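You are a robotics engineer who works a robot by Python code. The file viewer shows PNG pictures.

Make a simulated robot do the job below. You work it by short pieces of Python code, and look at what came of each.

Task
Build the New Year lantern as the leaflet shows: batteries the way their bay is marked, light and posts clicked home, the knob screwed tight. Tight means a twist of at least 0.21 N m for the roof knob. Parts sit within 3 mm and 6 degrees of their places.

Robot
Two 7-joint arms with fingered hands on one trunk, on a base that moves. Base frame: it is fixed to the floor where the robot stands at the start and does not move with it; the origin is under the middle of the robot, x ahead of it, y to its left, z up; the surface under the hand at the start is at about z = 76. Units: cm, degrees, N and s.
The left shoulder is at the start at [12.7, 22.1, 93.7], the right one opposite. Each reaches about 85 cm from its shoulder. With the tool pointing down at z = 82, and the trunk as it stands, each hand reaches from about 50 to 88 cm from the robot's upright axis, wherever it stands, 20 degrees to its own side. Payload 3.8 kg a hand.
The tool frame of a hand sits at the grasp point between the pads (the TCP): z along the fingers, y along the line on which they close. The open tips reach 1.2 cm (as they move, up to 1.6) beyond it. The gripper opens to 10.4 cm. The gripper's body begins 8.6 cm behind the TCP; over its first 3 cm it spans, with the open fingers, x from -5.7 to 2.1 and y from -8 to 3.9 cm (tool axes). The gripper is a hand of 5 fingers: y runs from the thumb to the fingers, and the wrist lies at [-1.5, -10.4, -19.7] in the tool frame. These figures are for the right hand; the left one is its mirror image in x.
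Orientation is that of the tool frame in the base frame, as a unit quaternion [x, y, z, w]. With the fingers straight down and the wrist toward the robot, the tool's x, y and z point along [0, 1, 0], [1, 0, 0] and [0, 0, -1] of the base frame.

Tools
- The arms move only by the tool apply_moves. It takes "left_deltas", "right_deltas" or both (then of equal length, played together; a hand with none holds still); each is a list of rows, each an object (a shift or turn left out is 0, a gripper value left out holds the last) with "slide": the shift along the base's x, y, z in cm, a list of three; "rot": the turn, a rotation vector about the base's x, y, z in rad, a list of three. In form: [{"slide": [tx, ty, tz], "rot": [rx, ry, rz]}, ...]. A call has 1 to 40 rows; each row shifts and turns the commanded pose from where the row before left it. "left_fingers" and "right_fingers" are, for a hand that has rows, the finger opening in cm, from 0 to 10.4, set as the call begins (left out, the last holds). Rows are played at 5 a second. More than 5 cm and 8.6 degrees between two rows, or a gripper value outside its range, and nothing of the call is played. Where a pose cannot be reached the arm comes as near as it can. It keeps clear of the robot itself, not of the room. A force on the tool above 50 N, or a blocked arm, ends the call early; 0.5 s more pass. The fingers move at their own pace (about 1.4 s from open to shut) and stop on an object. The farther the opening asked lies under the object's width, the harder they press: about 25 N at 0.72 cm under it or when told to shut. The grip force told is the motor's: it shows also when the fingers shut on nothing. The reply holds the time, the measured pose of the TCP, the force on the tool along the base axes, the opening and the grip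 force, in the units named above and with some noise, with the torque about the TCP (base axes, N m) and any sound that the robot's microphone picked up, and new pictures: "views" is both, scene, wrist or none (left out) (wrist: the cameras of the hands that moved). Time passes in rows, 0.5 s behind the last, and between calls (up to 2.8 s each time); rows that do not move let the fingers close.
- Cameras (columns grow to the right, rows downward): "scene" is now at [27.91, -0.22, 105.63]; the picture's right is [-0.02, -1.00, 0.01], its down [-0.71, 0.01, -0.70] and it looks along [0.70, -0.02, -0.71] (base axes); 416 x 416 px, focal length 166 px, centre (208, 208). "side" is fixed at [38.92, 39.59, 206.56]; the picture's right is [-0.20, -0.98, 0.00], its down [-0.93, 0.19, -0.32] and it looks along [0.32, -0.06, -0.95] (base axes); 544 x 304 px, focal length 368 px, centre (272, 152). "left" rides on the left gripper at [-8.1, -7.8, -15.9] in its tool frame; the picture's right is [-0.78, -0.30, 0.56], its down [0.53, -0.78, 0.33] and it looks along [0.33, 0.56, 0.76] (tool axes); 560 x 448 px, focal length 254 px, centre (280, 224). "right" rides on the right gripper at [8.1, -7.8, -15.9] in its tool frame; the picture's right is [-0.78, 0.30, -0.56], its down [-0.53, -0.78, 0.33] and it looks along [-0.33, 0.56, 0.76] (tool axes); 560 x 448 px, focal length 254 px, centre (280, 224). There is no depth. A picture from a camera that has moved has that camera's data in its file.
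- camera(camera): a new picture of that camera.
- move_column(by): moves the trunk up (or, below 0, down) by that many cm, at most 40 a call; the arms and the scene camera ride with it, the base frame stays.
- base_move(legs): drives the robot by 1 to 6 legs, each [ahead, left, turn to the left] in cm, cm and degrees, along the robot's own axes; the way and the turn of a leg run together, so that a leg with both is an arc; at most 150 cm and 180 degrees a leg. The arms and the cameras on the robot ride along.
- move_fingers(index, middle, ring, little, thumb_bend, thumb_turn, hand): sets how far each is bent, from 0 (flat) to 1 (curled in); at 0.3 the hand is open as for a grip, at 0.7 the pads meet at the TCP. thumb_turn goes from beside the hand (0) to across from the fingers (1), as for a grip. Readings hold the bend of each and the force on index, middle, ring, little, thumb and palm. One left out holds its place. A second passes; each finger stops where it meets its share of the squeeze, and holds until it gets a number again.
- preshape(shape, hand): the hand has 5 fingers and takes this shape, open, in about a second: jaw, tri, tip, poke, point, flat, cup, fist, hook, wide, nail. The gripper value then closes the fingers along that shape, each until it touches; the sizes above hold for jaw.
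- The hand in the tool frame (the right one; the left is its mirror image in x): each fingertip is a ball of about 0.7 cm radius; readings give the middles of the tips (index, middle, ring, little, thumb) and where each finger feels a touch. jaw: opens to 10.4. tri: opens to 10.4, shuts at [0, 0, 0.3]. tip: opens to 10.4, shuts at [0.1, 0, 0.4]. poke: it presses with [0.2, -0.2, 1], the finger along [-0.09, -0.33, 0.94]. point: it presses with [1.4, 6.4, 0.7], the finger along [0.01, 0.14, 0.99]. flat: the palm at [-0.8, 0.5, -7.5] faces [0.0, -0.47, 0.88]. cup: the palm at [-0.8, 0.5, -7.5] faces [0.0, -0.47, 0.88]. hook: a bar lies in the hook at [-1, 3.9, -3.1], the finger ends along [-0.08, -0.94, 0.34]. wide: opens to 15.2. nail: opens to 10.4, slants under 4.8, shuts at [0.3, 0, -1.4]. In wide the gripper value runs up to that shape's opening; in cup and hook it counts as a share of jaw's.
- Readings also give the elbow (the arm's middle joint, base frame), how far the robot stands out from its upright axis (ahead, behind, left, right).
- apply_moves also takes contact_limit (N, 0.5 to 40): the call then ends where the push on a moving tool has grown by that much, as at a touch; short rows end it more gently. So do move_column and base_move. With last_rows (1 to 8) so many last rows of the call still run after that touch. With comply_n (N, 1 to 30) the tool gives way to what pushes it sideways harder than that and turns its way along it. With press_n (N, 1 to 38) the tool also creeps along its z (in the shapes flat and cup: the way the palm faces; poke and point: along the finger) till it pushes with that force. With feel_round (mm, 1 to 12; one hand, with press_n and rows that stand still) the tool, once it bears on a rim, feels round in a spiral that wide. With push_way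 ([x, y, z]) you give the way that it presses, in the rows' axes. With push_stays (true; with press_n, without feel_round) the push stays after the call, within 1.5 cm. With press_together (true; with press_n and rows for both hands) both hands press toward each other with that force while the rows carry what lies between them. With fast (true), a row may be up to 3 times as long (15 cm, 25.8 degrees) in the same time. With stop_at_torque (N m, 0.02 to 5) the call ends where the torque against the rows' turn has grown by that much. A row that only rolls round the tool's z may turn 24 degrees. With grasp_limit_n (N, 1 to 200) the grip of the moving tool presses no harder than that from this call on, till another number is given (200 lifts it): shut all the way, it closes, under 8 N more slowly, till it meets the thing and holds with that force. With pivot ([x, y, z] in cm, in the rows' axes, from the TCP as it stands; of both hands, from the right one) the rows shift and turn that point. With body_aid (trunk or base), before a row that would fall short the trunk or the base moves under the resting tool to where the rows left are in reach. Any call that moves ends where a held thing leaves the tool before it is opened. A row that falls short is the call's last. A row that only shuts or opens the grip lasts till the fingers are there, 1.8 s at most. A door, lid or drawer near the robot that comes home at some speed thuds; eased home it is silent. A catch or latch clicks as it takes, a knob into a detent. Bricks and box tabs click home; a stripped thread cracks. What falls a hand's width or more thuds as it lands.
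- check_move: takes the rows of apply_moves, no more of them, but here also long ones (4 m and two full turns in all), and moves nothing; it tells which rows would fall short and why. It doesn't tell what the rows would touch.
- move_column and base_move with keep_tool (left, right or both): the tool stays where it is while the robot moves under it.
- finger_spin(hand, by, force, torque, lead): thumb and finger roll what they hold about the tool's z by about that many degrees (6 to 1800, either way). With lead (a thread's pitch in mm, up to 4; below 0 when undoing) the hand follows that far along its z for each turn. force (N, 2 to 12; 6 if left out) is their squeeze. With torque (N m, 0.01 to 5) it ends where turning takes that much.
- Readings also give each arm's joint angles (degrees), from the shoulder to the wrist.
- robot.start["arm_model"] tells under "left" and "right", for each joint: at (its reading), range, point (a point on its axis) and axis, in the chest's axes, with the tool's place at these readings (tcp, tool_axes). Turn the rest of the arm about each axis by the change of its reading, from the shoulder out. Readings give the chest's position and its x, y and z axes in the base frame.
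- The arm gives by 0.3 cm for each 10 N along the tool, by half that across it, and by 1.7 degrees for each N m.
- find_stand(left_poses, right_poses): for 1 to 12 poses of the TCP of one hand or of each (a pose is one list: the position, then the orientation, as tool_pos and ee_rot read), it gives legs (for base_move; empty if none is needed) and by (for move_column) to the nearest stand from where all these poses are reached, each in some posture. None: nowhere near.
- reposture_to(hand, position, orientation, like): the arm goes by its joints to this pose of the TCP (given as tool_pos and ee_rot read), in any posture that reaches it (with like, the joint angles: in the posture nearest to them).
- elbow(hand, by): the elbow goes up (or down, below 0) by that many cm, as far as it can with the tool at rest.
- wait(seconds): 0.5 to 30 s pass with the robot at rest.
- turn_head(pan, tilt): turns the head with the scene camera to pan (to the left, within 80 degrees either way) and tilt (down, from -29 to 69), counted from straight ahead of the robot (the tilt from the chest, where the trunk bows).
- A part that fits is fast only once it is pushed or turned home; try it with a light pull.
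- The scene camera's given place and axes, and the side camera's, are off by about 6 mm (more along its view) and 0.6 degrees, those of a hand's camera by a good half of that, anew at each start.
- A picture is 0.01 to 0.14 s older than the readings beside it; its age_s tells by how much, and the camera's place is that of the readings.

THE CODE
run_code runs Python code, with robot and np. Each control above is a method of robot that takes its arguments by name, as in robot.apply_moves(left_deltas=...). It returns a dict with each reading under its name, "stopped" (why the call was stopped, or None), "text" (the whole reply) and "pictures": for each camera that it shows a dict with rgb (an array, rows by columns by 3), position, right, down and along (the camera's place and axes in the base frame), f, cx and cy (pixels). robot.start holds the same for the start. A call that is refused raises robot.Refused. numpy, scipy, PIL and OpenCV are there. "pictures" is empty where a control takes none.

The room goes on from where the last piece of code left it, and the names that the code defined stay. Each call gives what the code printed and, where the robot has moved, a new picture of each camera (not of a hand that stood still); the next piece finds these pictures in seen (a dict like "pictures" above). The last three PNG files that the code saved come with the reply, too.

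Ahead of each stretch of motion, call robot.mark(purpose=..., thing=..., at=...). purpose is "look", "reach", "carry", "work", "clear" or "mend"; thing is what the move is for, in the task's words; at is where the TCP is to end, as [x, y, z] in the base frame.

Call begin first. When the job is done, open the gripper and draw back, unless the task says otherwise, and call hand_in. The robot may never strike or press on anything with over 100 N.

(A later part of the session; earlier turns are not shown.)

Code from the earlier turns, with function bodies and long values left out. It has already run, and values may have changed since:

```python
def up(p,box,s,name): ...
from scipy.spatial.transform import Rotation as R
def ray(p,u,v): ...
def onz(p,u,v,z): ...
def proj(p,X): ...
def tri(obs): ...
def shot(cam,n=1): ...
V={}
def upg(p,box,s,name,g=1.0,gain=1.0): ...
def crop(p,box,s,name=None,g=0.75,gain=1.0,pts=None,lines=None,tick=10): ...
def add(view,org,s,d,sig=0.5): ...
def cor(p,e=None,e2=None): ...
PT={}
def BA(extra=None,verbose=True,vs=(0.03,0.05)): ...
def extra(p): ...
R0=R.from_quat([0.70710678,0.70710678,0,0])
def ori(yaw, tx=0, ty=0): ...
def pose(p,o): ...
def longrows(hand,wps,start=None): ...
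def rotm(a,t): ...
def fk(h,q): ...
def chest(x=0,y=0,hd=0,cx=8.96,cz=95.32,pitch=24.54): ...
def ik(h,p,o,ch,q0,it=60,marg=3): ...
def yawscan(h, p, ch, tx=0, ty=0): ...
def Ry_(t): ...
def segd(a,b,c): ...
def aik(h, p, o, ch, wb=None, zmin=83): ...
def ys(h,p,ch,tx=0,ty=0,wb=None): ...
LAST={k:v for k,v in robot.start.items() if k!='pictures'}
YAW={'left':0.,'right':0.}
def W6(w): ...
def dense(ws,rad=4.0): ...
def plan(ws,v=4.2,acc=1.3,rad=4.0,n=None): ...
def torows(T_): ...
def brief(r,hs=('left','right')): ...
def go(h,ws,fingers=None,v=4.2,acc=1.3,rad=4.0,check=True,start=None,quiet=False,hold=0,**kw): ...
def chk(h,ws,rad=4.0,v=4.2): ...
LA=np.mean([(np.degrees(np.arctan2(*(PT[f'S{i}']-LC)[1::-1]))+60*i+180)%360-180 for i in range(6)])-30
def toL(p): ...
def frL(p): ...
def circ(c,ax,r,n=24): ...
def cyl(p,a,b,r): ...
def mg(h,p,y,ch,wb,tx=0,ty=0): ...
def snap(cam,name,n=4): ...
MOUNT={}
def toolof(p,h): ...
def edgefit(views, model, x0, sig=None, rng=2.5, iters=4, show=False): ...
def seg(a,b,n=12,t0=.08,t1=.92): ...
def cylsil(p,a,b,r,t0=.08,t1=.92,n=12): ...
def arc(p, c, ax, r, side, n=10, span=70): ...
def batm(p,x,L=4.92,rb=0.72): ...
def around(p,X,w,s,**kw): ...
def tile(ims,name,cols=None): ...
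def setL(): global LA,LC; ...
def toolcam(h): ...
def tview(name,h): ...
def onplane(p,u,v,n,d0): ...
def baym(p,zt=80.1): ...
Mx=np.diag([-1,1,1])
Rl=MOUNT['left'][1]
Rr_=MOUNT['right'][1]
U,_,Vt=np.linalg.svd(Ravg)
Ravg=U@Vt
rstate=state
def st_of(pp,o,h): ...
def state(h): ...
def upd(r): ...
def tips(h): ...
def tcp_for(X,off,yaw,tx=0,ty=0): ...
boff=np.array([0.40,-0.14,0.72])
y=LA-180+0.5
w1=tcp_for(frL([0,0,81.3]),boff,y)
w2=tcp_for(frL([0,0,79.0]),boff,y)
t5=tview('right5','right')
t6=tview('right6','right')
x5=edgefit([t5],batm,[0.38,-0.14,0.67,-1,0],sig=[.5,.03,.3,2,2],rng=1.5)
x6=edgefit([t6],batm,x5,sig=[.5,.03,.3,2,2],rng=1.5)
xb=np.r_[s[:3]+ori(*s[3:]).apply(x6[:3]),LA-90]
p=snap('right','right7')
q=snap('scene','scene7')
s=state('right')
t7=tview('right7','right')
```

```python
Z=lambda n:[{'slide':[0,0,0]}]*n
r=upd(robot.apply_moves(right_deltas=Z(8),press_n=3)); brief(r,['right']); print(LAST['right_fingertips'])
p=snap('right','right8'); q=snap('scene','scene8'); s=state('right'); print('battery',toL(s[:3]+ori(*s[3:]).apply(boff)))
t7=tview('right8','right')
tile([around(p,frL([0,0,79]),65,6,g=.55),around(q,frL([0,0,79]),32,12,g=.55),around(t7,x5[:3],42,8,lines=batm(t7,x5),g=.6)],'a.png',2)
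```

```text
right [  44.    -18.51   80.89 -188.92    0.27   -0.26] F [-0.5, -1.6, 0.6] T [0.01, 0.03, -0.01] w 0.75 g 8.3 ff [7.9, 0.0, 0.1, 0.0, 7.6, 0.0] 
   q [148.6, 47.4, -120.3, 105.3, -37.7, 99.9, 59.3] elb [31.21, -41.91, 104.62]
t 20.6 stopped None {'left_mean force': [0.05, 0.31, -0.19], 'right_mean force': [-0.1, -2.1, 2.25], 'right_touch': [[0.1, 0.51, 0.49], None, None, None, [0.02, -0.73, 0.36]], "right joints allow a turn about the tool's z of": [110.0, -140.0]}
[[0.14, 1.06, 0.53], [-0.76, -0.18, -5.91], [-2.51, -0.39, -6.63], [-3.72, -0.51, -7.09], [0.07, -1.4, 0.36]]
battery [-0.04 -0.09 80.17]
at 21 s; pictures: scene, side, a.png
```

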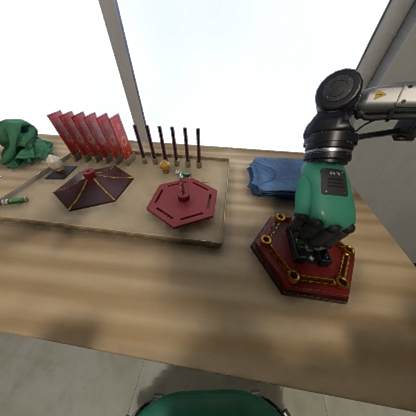

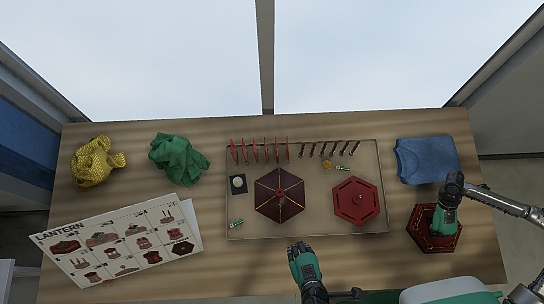

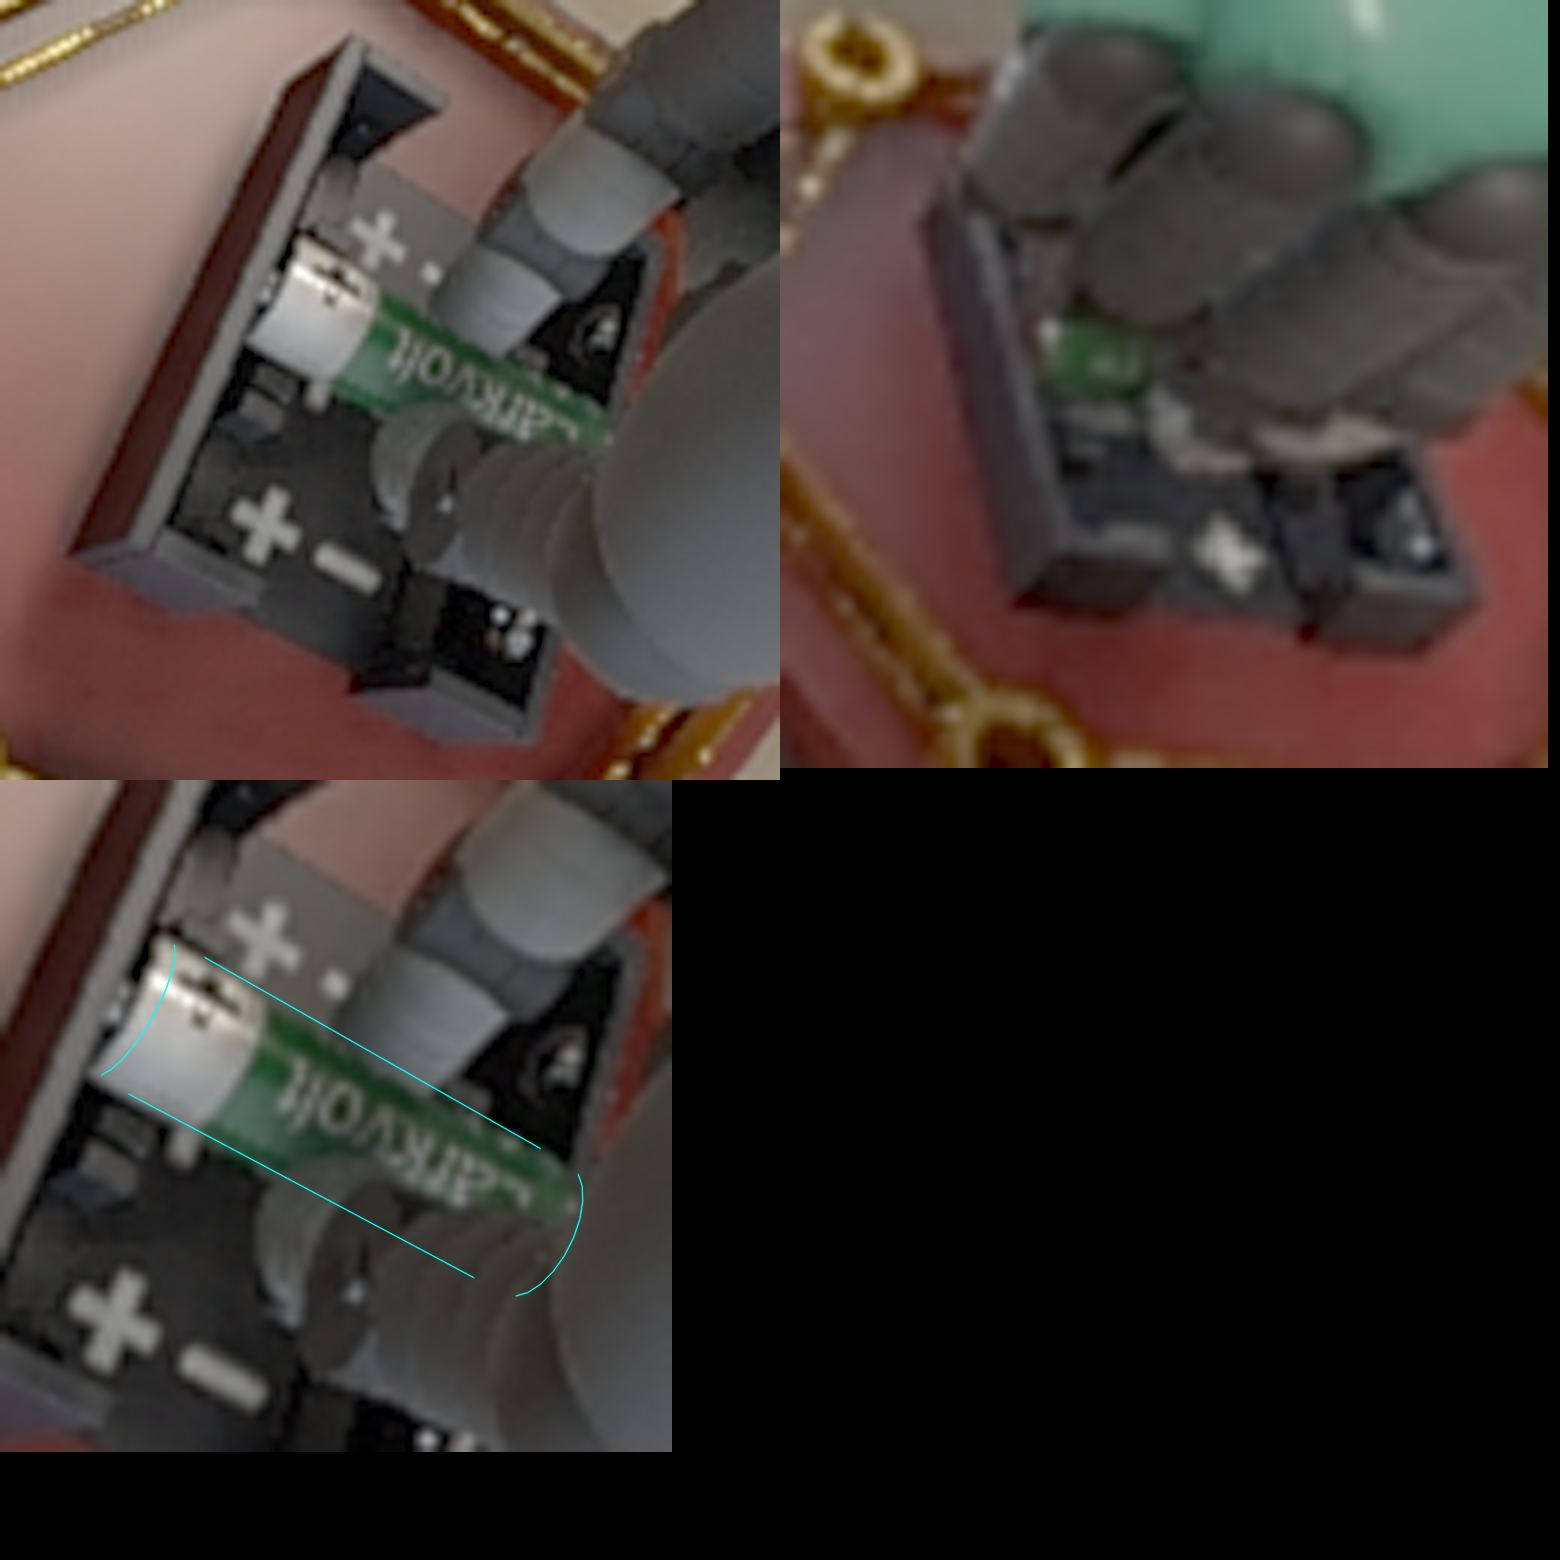

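```python
d=frL([0,-0.15,0])-frL([0,0,0])
r=upd(robot.apply_moves(right_deltas=[{'slide':list(map(float,d))}]+Z(9),press_n=3)); brief(r,['right']); print(LAST['right_fingertips'])
p=snap('right','right9'); q=snap('scene','scene9'); s=state('right'); print('battery',toL(s[:3]+ori(*s[3:]).apply(boff)))
t7=tview('right9','right')
tile([around(p,frL([0,0,79]),65,6,g=.55),around(q,frL([0,0,79]),32,12,g=.55),around(t7,x5[:3],42,8,lines=batm(t7,x5),g=.6)],'a.png',2)
```

```text
right [  44.02  -18.55   80.86 -188.94    0.29   -0.27] F [0.3, -1.4, 3.3] T [-0.01, 0.0, 0.0] w 0.75 g 8.0 ff [8.1, 0.1, 0.0, 0.0, 8.0, 0.0] 
   q [148.5, 47.5, -120.2, 105.4, -37.8, 99.9, 59.3] elb [31.21, -41.91, 104.62]
t 22.9 stopped None {'left_mean force': [-0.03, -0.02, -0.1], 'right_mean force': [-0.54, -0.28, 2.63], 'right_touch': [[0.14, 0.53, 0.53], None, None, None, [-0.01, -0.79, 0.44]], "right joints allow a turn about the tool's z of": [110.0, -140.0]}
[[0.14, 1.06, 0.53], [-0.76, -0.18, -5.91], [-2.51, -0.39, -6.63], [-3.72, -0.51, -7.09], [-0.01, -1.26, 0.31]]
battery [-0.02 -0.12 80.14]
at 23 s; pictures: scene, side, a.png
```

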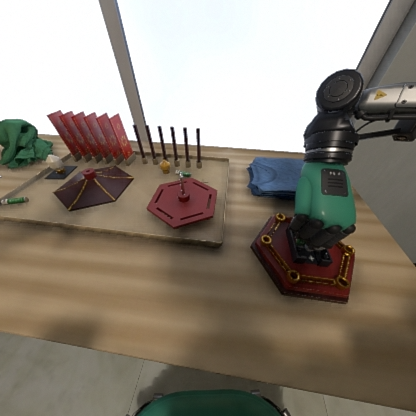

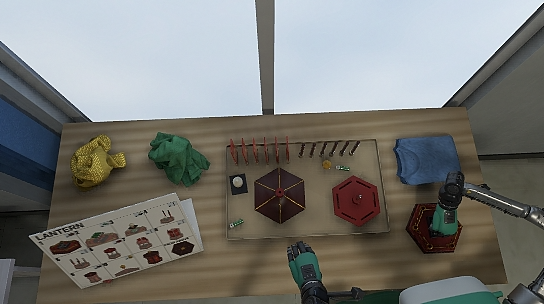

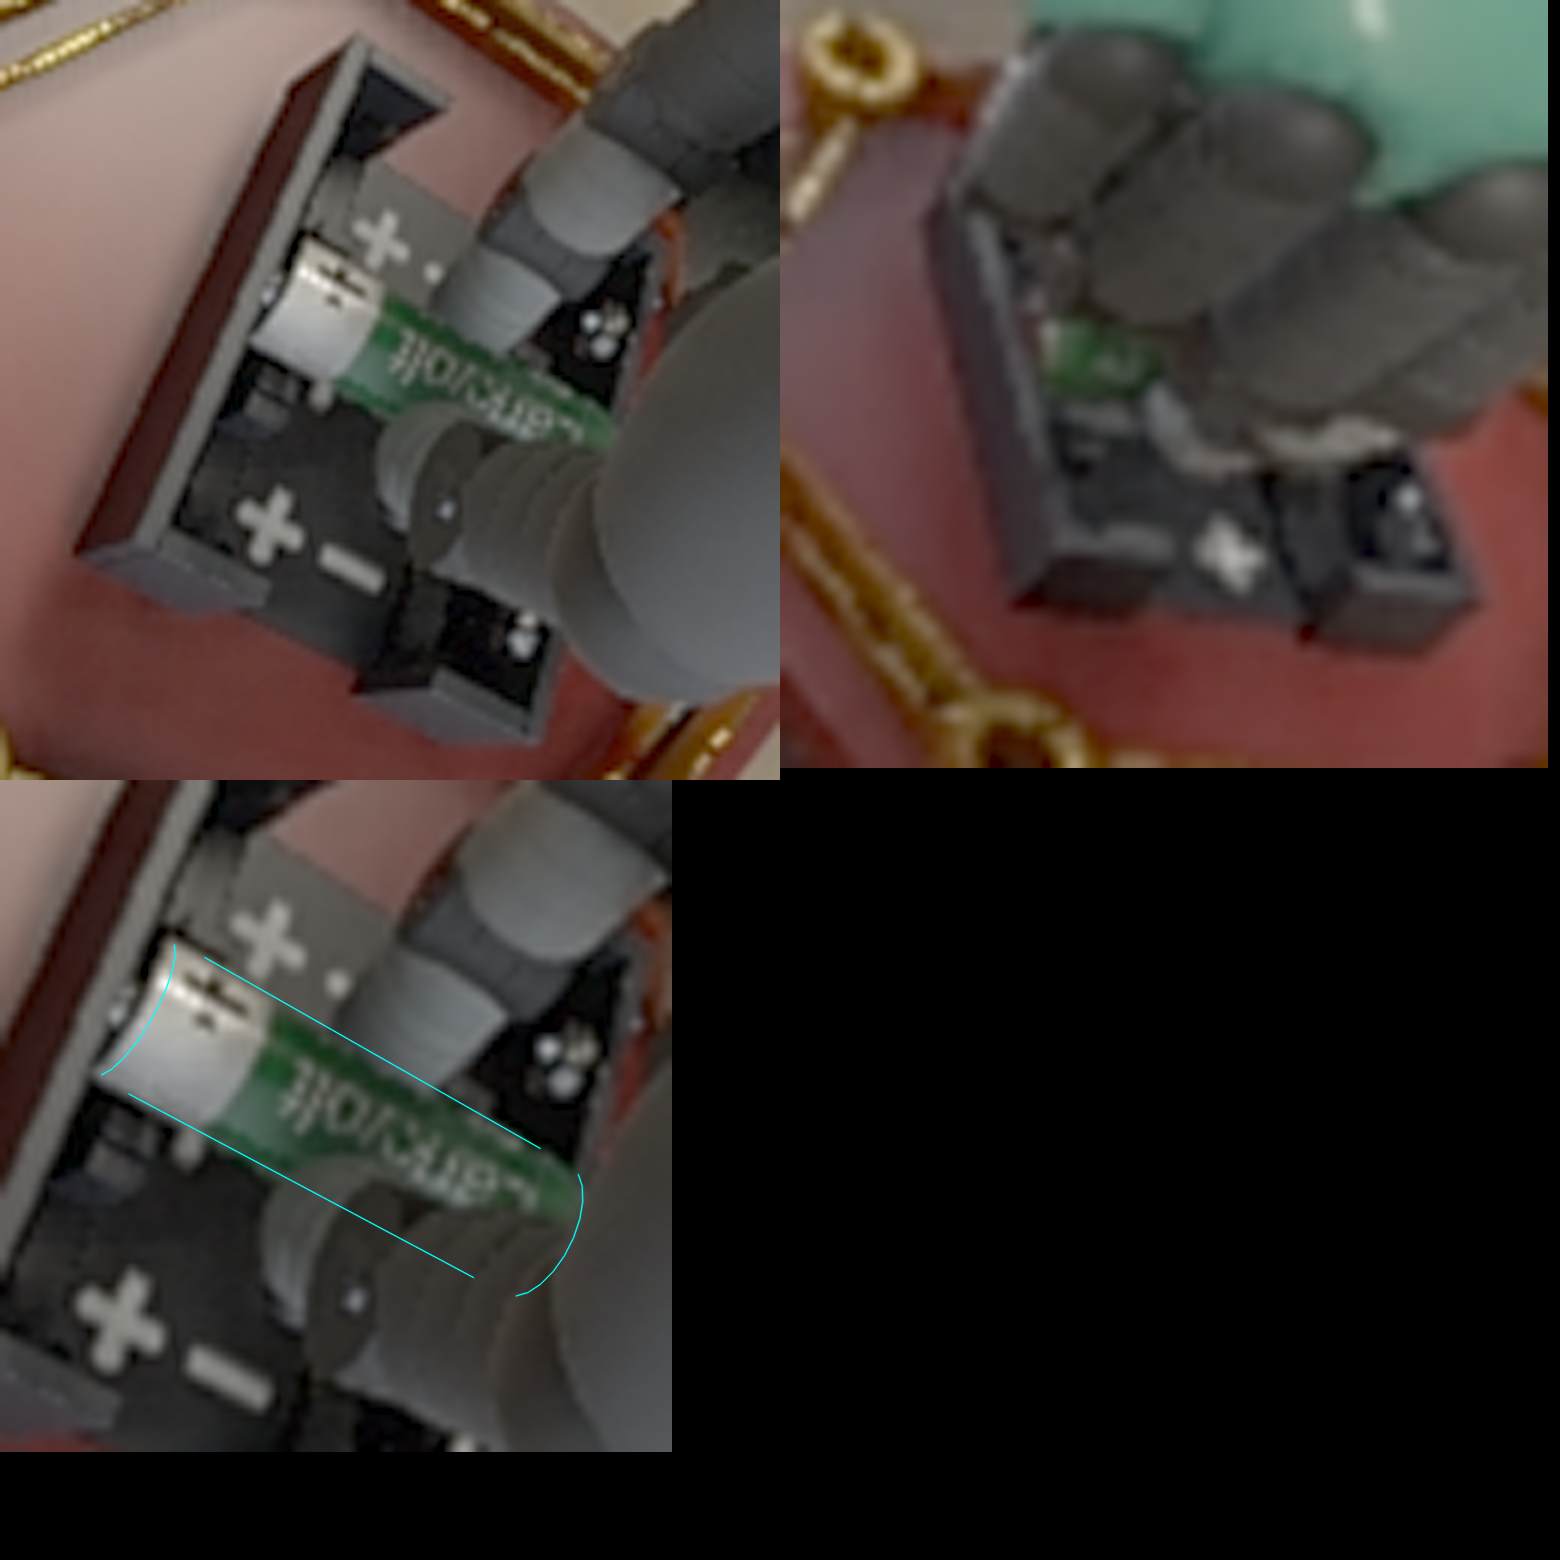

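```python
def Lview(p):
    q=dict(p); Rz=R.from_euler('z',-LA,degrees=True); q['position']=toL(p['position'])
    for k in ('right','down','along'): q[k]=Rz.apply(p[k])
    return q
p=Lview(cor(V['right5']))
for nm,(X,Y) in dict(contact=(865,1045),cradle_edge_top=(700,975),cradle_wall=(810,1000),wall_in_top=(900,1080),wall_out_top=(925,1090)).items():
    print(nm,onplane(p,195+X/11,220+Y/11,[1,0,0],2.18))
q=Lview(cor(V['scene0']))
for xx,(X,Y) in {2.18:(670,265),0:(705,360),-2.18:(745,458)}.items(): print(onplane(q,245+X/9,205+Y/9,[1,0,0],xx),onplane(q,245+X/9,205+Y/9,[0,1,0],-2.6))
a=snap('right','right9',12)
crop(a,(215,205,320,340),11,'a.png',g=.45)
crop(cor(V['right5']),(240,280,300,340),20,'b.png',g=.4);
```

```text
contact [ 2.18  2.65 79.45]
cradle_edge_top [ 2.18  1.21 79.08]
cradle_wall [ 2.18  1.84 79.83]
wall_in_top [ 2.18  3.29 79.05]
wall_out_top [ 2.18  3.51 79.12]
[ 2.18 -2.64 79.75] [ 2.14 -2.6  79.8 ]
[ 0.   -2.77 79.46] [-0.18 -2.6  79.7 ]
[-2.18 -2.85 79.37] [-2.4  -2.6  79.71]
a.png origin 215 205 scale 11
b.png origin 240 280 scale 20
at 23 s; pictures: a.png, b.png
```

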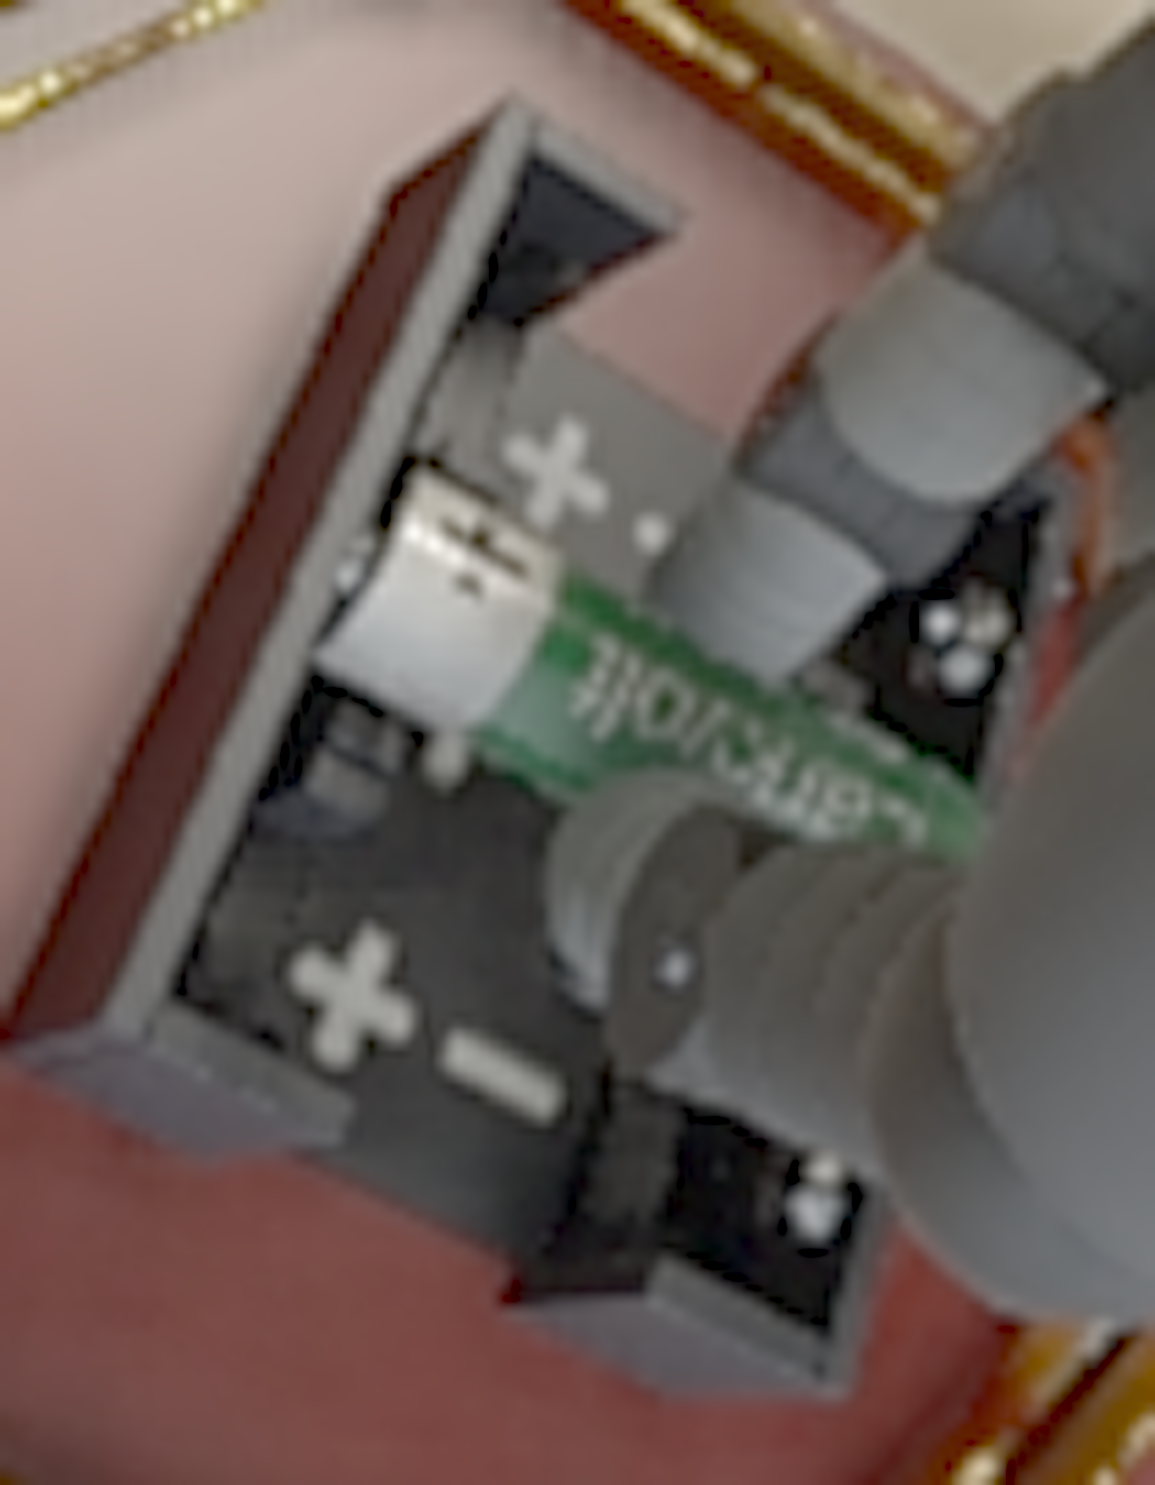

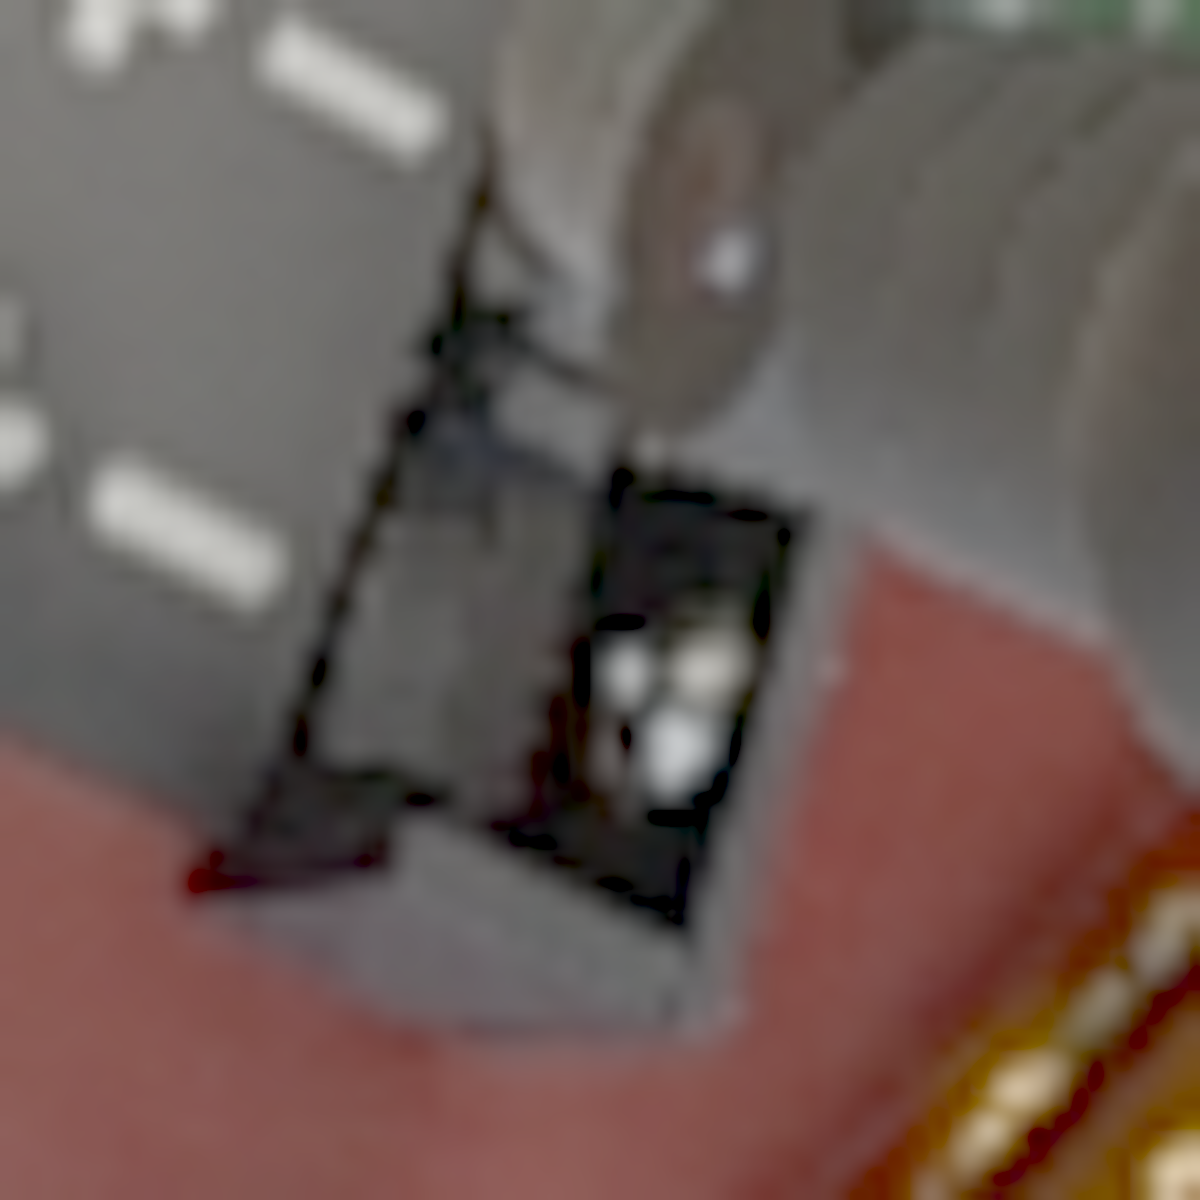

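```python
robot.mark(purpose='work',thing='battery',at=[44.0,-18.5,80.1])
r=upd(robot.apply_moves(right_deltas=Z(8),press_n=7)); print(r['text'])
p=snap('right','right10'); q=snap('scene','scene10'); s=state('right'); print('battery',toL(s[:3]+ori(*s[3:]).apply(boff)))
crop(p,(215,205,320,340),9,'a.png',g=.45);
```

```text
time: 24.9
left_tool_pos: [40.01, 29.5, 96.3]
left_ee_rot: [0.707, 0.707, 0.0, 0.0]
left_contact_force: [-0.6, 0.0, 0.0]
left_mean force: [-0.2, 0.2, -0.06]
left_torque: [0.0, -0.01, -0.03]
left_grip_width: 10.37
left_grip_force: 0.0
left_shape: jaw
left_bend: [0.3, 0.3, 0.3, 0.3, 0.3, 0.97]
left_finger forces: [0.1, 0.0, 0.1, 0.1, 0.0, 0.1]
left_fingertips: [[-0.61, 5.76, 0.32], [1.1, 5.95, 0.41], [2.77, 5.91, 0.0], [4.27, 5.75, -1.87], [0.0, -5.95, 0.23]]
left_joint angles: [69.6, 81.8, 10.1, 134.9, 97.3, -108.7, 46.0]
left_elbow: [17.31, 51.23, 93.62]
right_tool_pos: [43.89, -18.4, 80.4]
right_ee_rot: [-0.65, 0.76, -0.001, 0.004]
right_contact_force: [-1.6, -1.2, 4.4]
right_mean force: [-0.31, -0.56, 4.81]
right_torque: [-0.01, 0.02, 0.03]
right_grip_width: 0.75
right_grip_force: 8.3
right_shape: tip
right_bend: [0.66, 1.0, 1.0, 1.0, 0.65, 1.0]
right_finger forces: [8.3, 0.1, 0.1, 0.0, 8.4, 0.0]
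right_fingertips: [[0.14, 1.06, 0.53], [-0.76, -0.18, -5.91], [-2.51, -0.39, -6.63], [-3.72, -0.51, -7.09], [-0.01, -1.26, 0.31]]
right_touch: [[0.13, 0.51, 0.49], -, -, -, [-0.01, -0.79, 0.38]]
right_joint angles: [148.2, 47.5, -120.3, 105.5, -38.1, 99.6, 59.2]
right_elbow: [31.28, -41.9, 104.37]
right joints allow a turn about the tool's z of: [110.0, -140.0]
trunk travel left (down, up): [-5.1, 40.6]
robot x, y, heading: [0.24, -0.2, -0.2]
stands out: [60.7, 32.8, 58.3, 49.6]
chest position: [9.02, -0.01, 95.48]
chest axes: [[0.9106, -0.0001, -0.4134], [0.0, 1.0, -0.0001], [0.4134, 0.0001, 0.9106]]
head pan, tilt: [-1.3, 20.7]
battery [ 0.09 -0.11 79.81]
a.png origin 215 205 scale 9
at 25 s; pictures: scene, side, a.png
```

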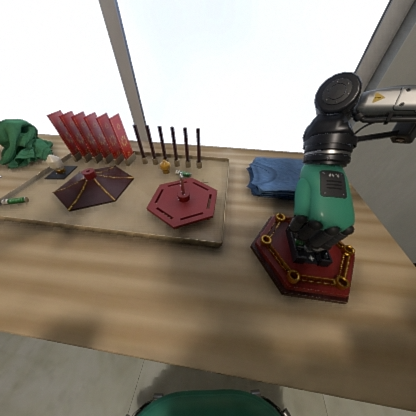

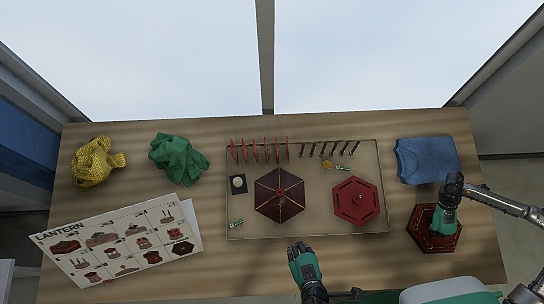

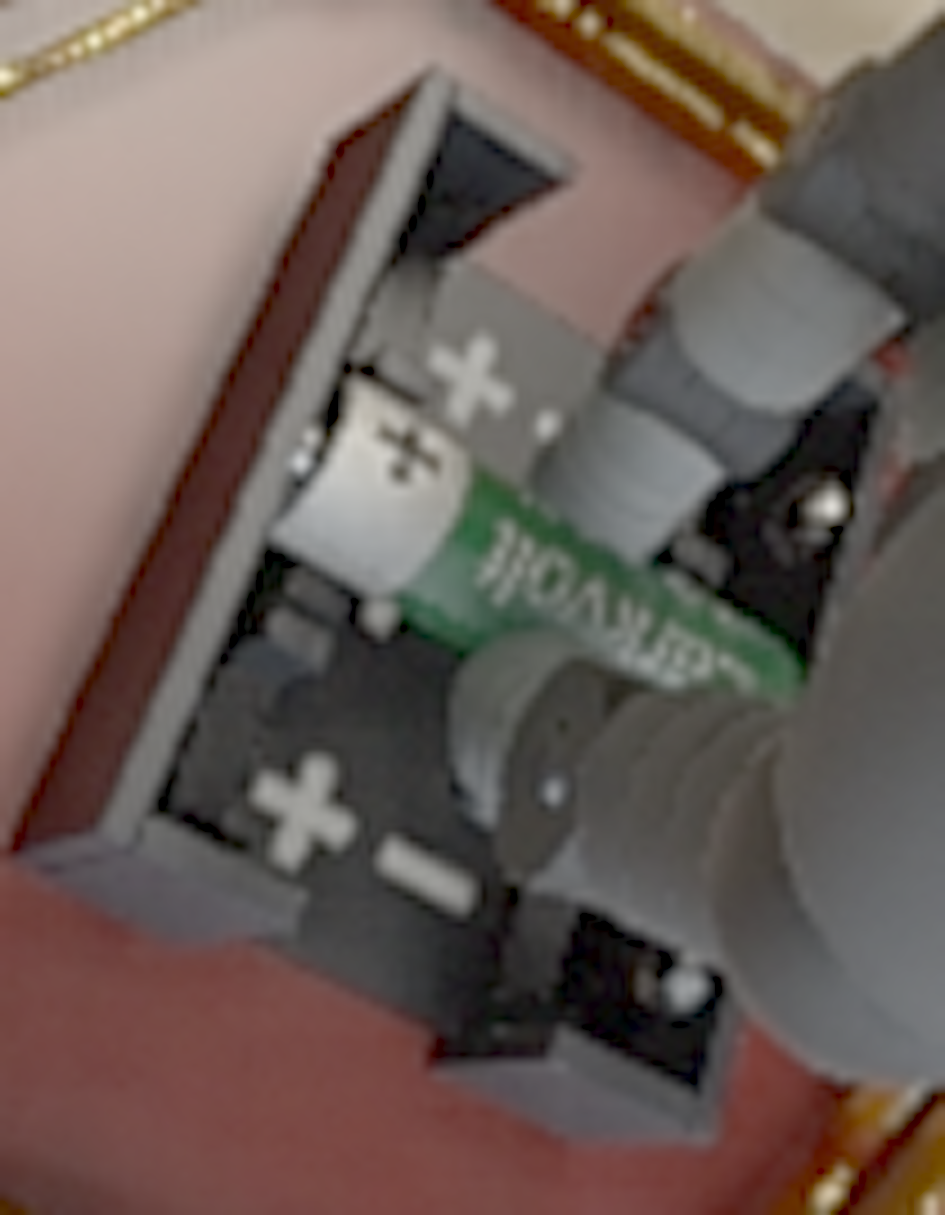

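```python
ims=[]
for n in ('right5','right7','right9','right10'):
    t=tview(n,'right'); ims.append(around(t,x5[:3],40,8,lines=batm(t,x5),g=.55))
tile(ims,'a.png',2)
ims=[]
for n in ('scene6','scene7','scene9','scene10'):
    q=cor(V[n]); ims.append(around(q,frL([0,0.5,79.6]),20,16,g=.5,lines=batm(q,np.r_[frL([0,0,79.45]),LA-90])))
tile(ims,'b.png',2)
```

```text
at 25 s; pictures: a.png, b.png
```

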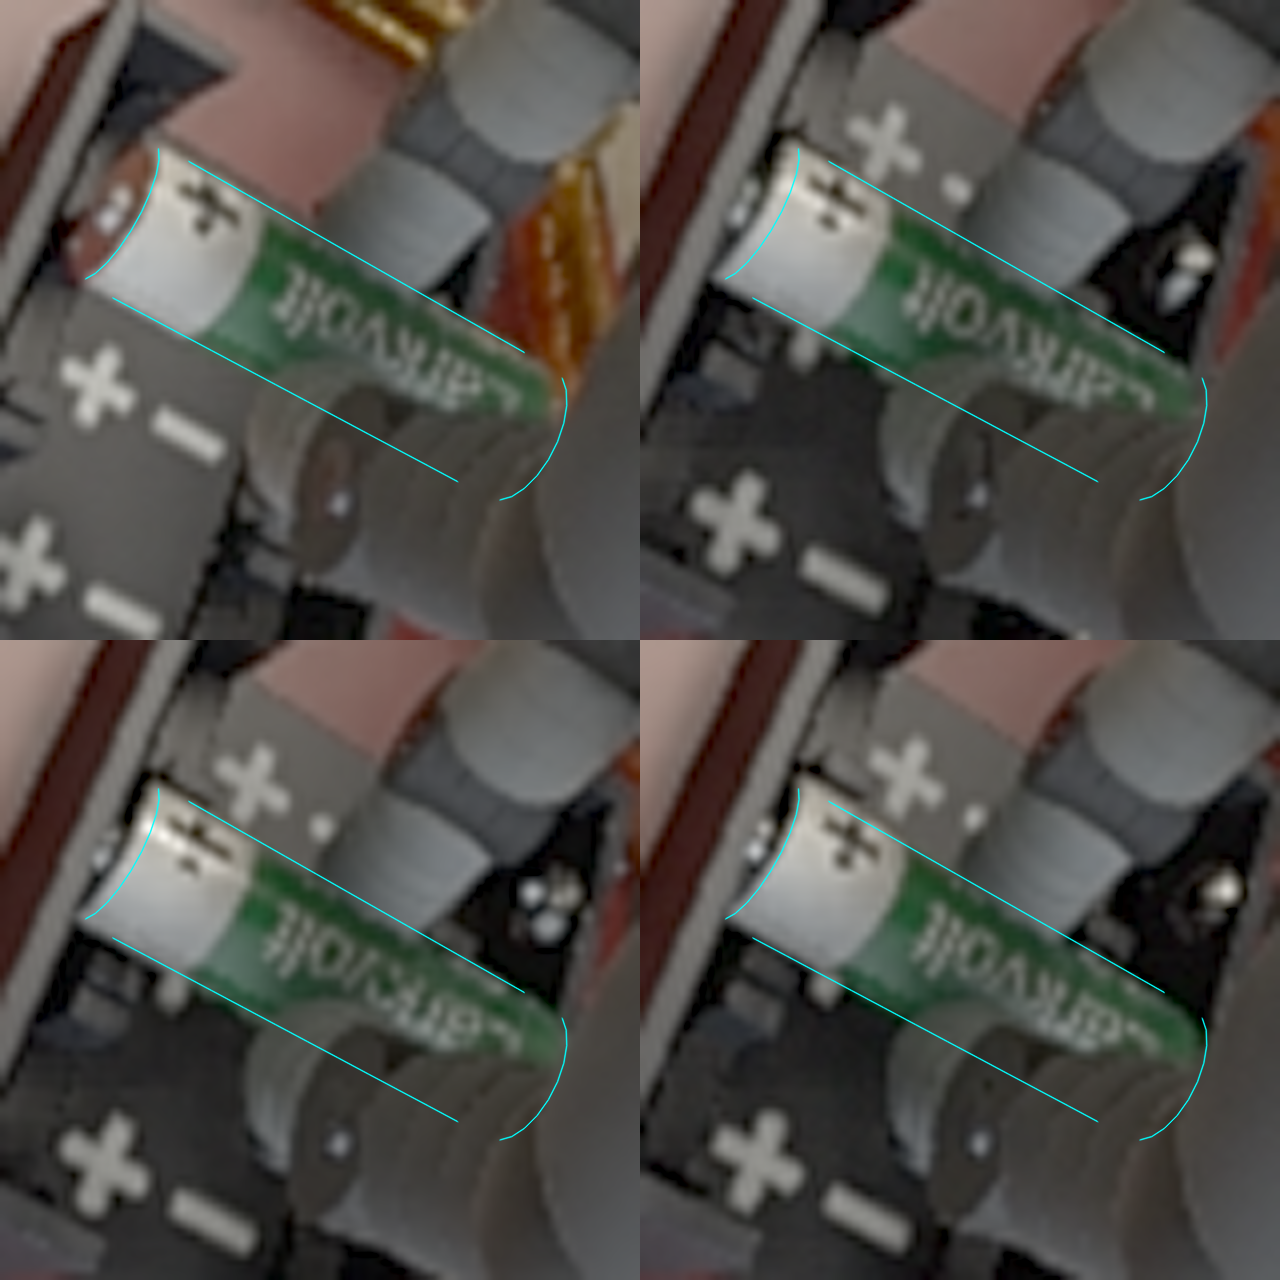

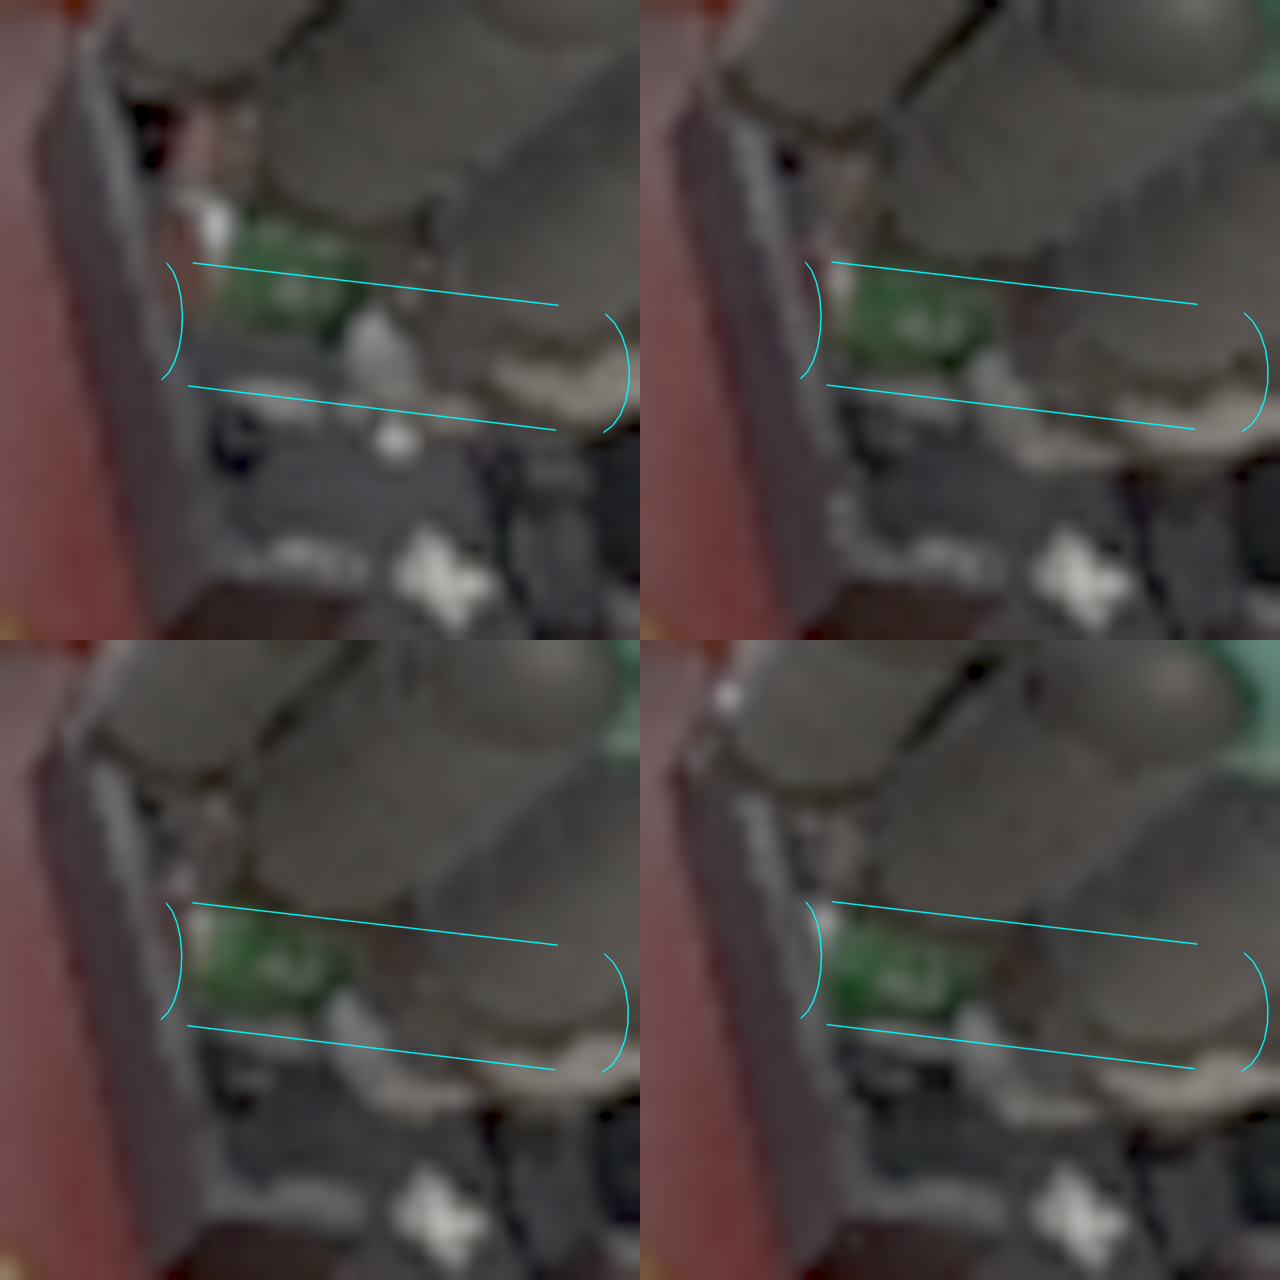

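```python
r=upd(robot.apply_moves(right_deltas=Z(7),press_n=9)); brief(r,['right']); print(LAST['right_fingertips'], LAST['right_tool_pos'])
p=snap('right','right11'); q=snap('scene','scene11'); s=state('right'); print('battery',toL(s[:3]+ori(*s[3:]).apply(boff)))
t=tview('right11','right')
tile([around(t,x5[:3],40,8,lines=batm(t,x5),g=.55),around(q,frL([0,0.5,79.6]),20,16,g=.5,lines=batm(q,np.r_[frL([0,0,79.45]),LA-90]))],'a.png',2)
```

```text
right [  43.91  -18.54   80.14 -188.88    0.33   -0.3 ] F [0.5, 1.0, 8.9] T [-0.01, 0.02, -0.02] w 0.76 g 7.8 ff [8.9, 0.0, 0.1, 0.0, 9.8, 0.0] 
   q [147.8, 47.6, -120.4, 105.6, -38.5, 99.3, 59.0] elb [31.48, -42.24, 104.37]
t 26.6 stopped None {'left_mean force': [-0.03, 0.05, 0.04], 'right_mean force': [-0.29, -0.69, 5.95], 'right_touch': [[0.06, 0.57, 0.48], None, None, None, [0.03, -0.89, 0.4]], "right joints allow a turn about the tool's z of": [110.0, -140.0], 'heard': 'snap'}
[[0.14, 1.06, 0.53], [-0.76, -0.18, -5.91], [-2.51, -0.39, -6.63], [-3.72, -0.51, -7.09], [0.01, -1.43, 0.32]] [43.96, -18.52, 80.02]
battery [-0.13 -0.13 79.42]
at 27 s; pictures: scene, right, side, a.png
```

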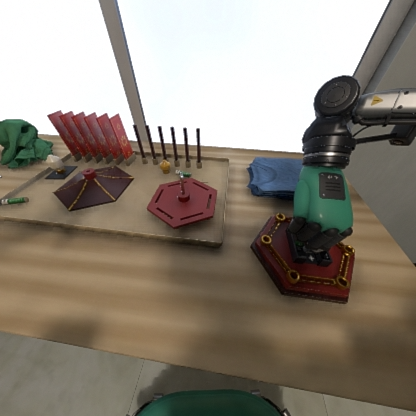

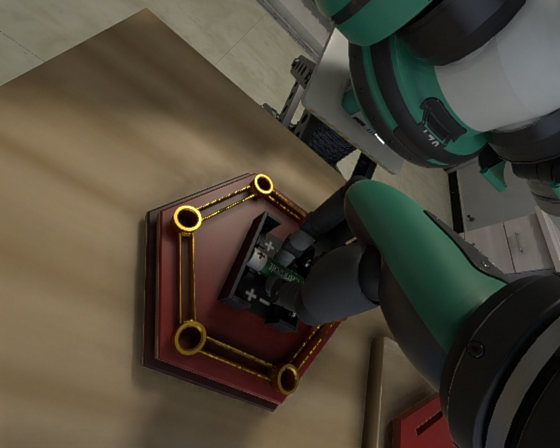

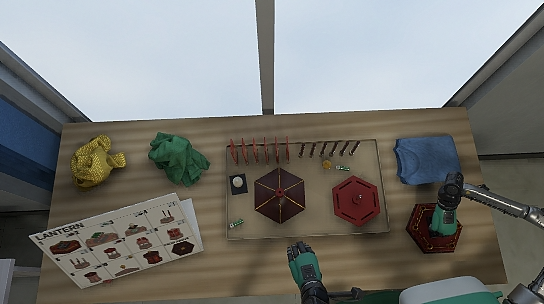

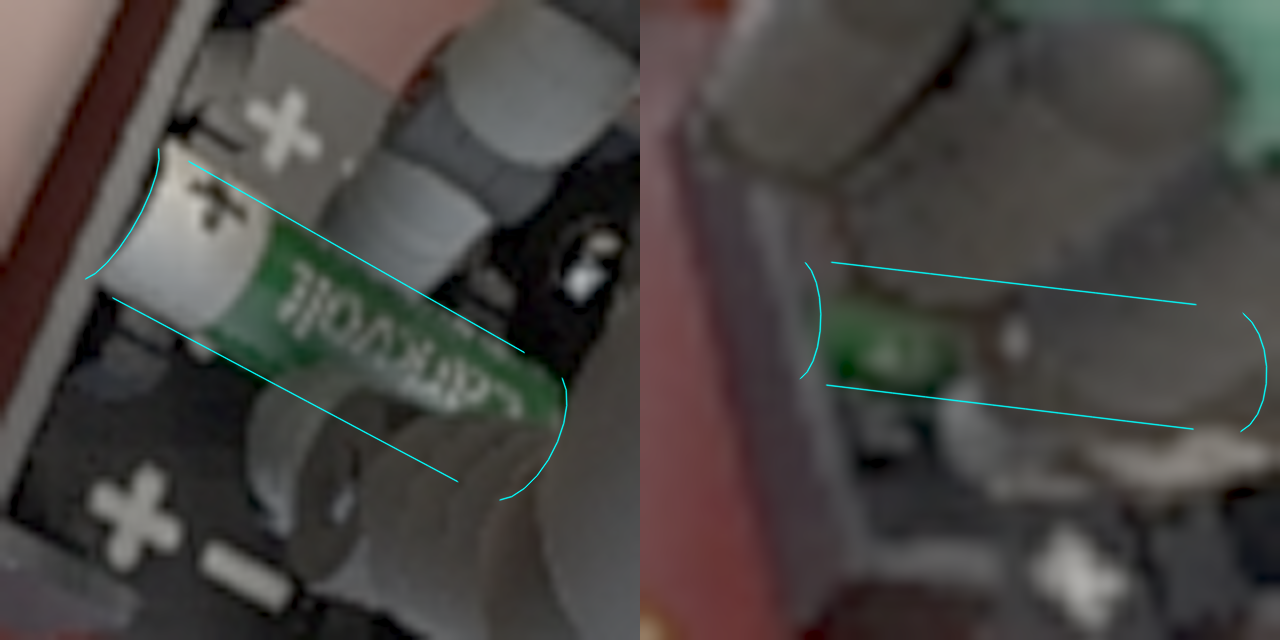

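```python
vs=[cor(V[k]) for k in ('right0','left0')]
xb3=edgefit(vs,batm,[71.6,6.9,76.95,69],sig=[1,1,.02,10])
robot.mark(purpose='clear',thing='battery',at=[44.0,-18.5,86])
s=state('right')
r=upd(robot.apply_moves(right_deltas=[{'slide':[0,0,0.2]},{'slide':[0,0,0.1]},{'slide':[0,0,1.0]},{'slide':[0,0,2.0]}],right_fingers=2.6)); brief(r,['right'])
p=snap('right','right12')
crop(p,(195,205,320,340),8,'a.png',g=.5);
g3=tcp_for(xb3[:3],[0.05,-0.1,0.72],xb3[3]-90,-5); print(g3)
ws=[(45,-18,91,-180),np.r_[g3[:2]+[-0.8,0.3],92,g3[3:]],g3+[0,0,5,0,0,0]]
chk('right',ws+[g3,g3+[0,0,14,0,0,0]],rad=4)
```

```text
fit [71.6   6.94 76.74 68.01] med res 0.25 n 75
right [  43.74  -18.29   83.07 -188.83    0.28   -0.18] F [0.2, -0.9, 1.0] T [0.02, 0.0, -0.01] w 2.84 g 0.0 ff [0.0, 0.1, 0.0, 0.0, 0.0, 0.1] 
   q [150.0, 47.6, -118.1, 104.8, -35.9, 102.5, 60.9] elb [30.97, -41.76, 105.26]
t 27.9 stopped None {"right joints allow a turn about the tool's z of": [110.0, -150.0]}
a.png origin 195 205 scale 8
[ 71.61   6.88  77.47 -21.99  -5.     0.  ]
29 rows: every row is in reach
at 28 s; pictures: scene, right, side, a.png
```

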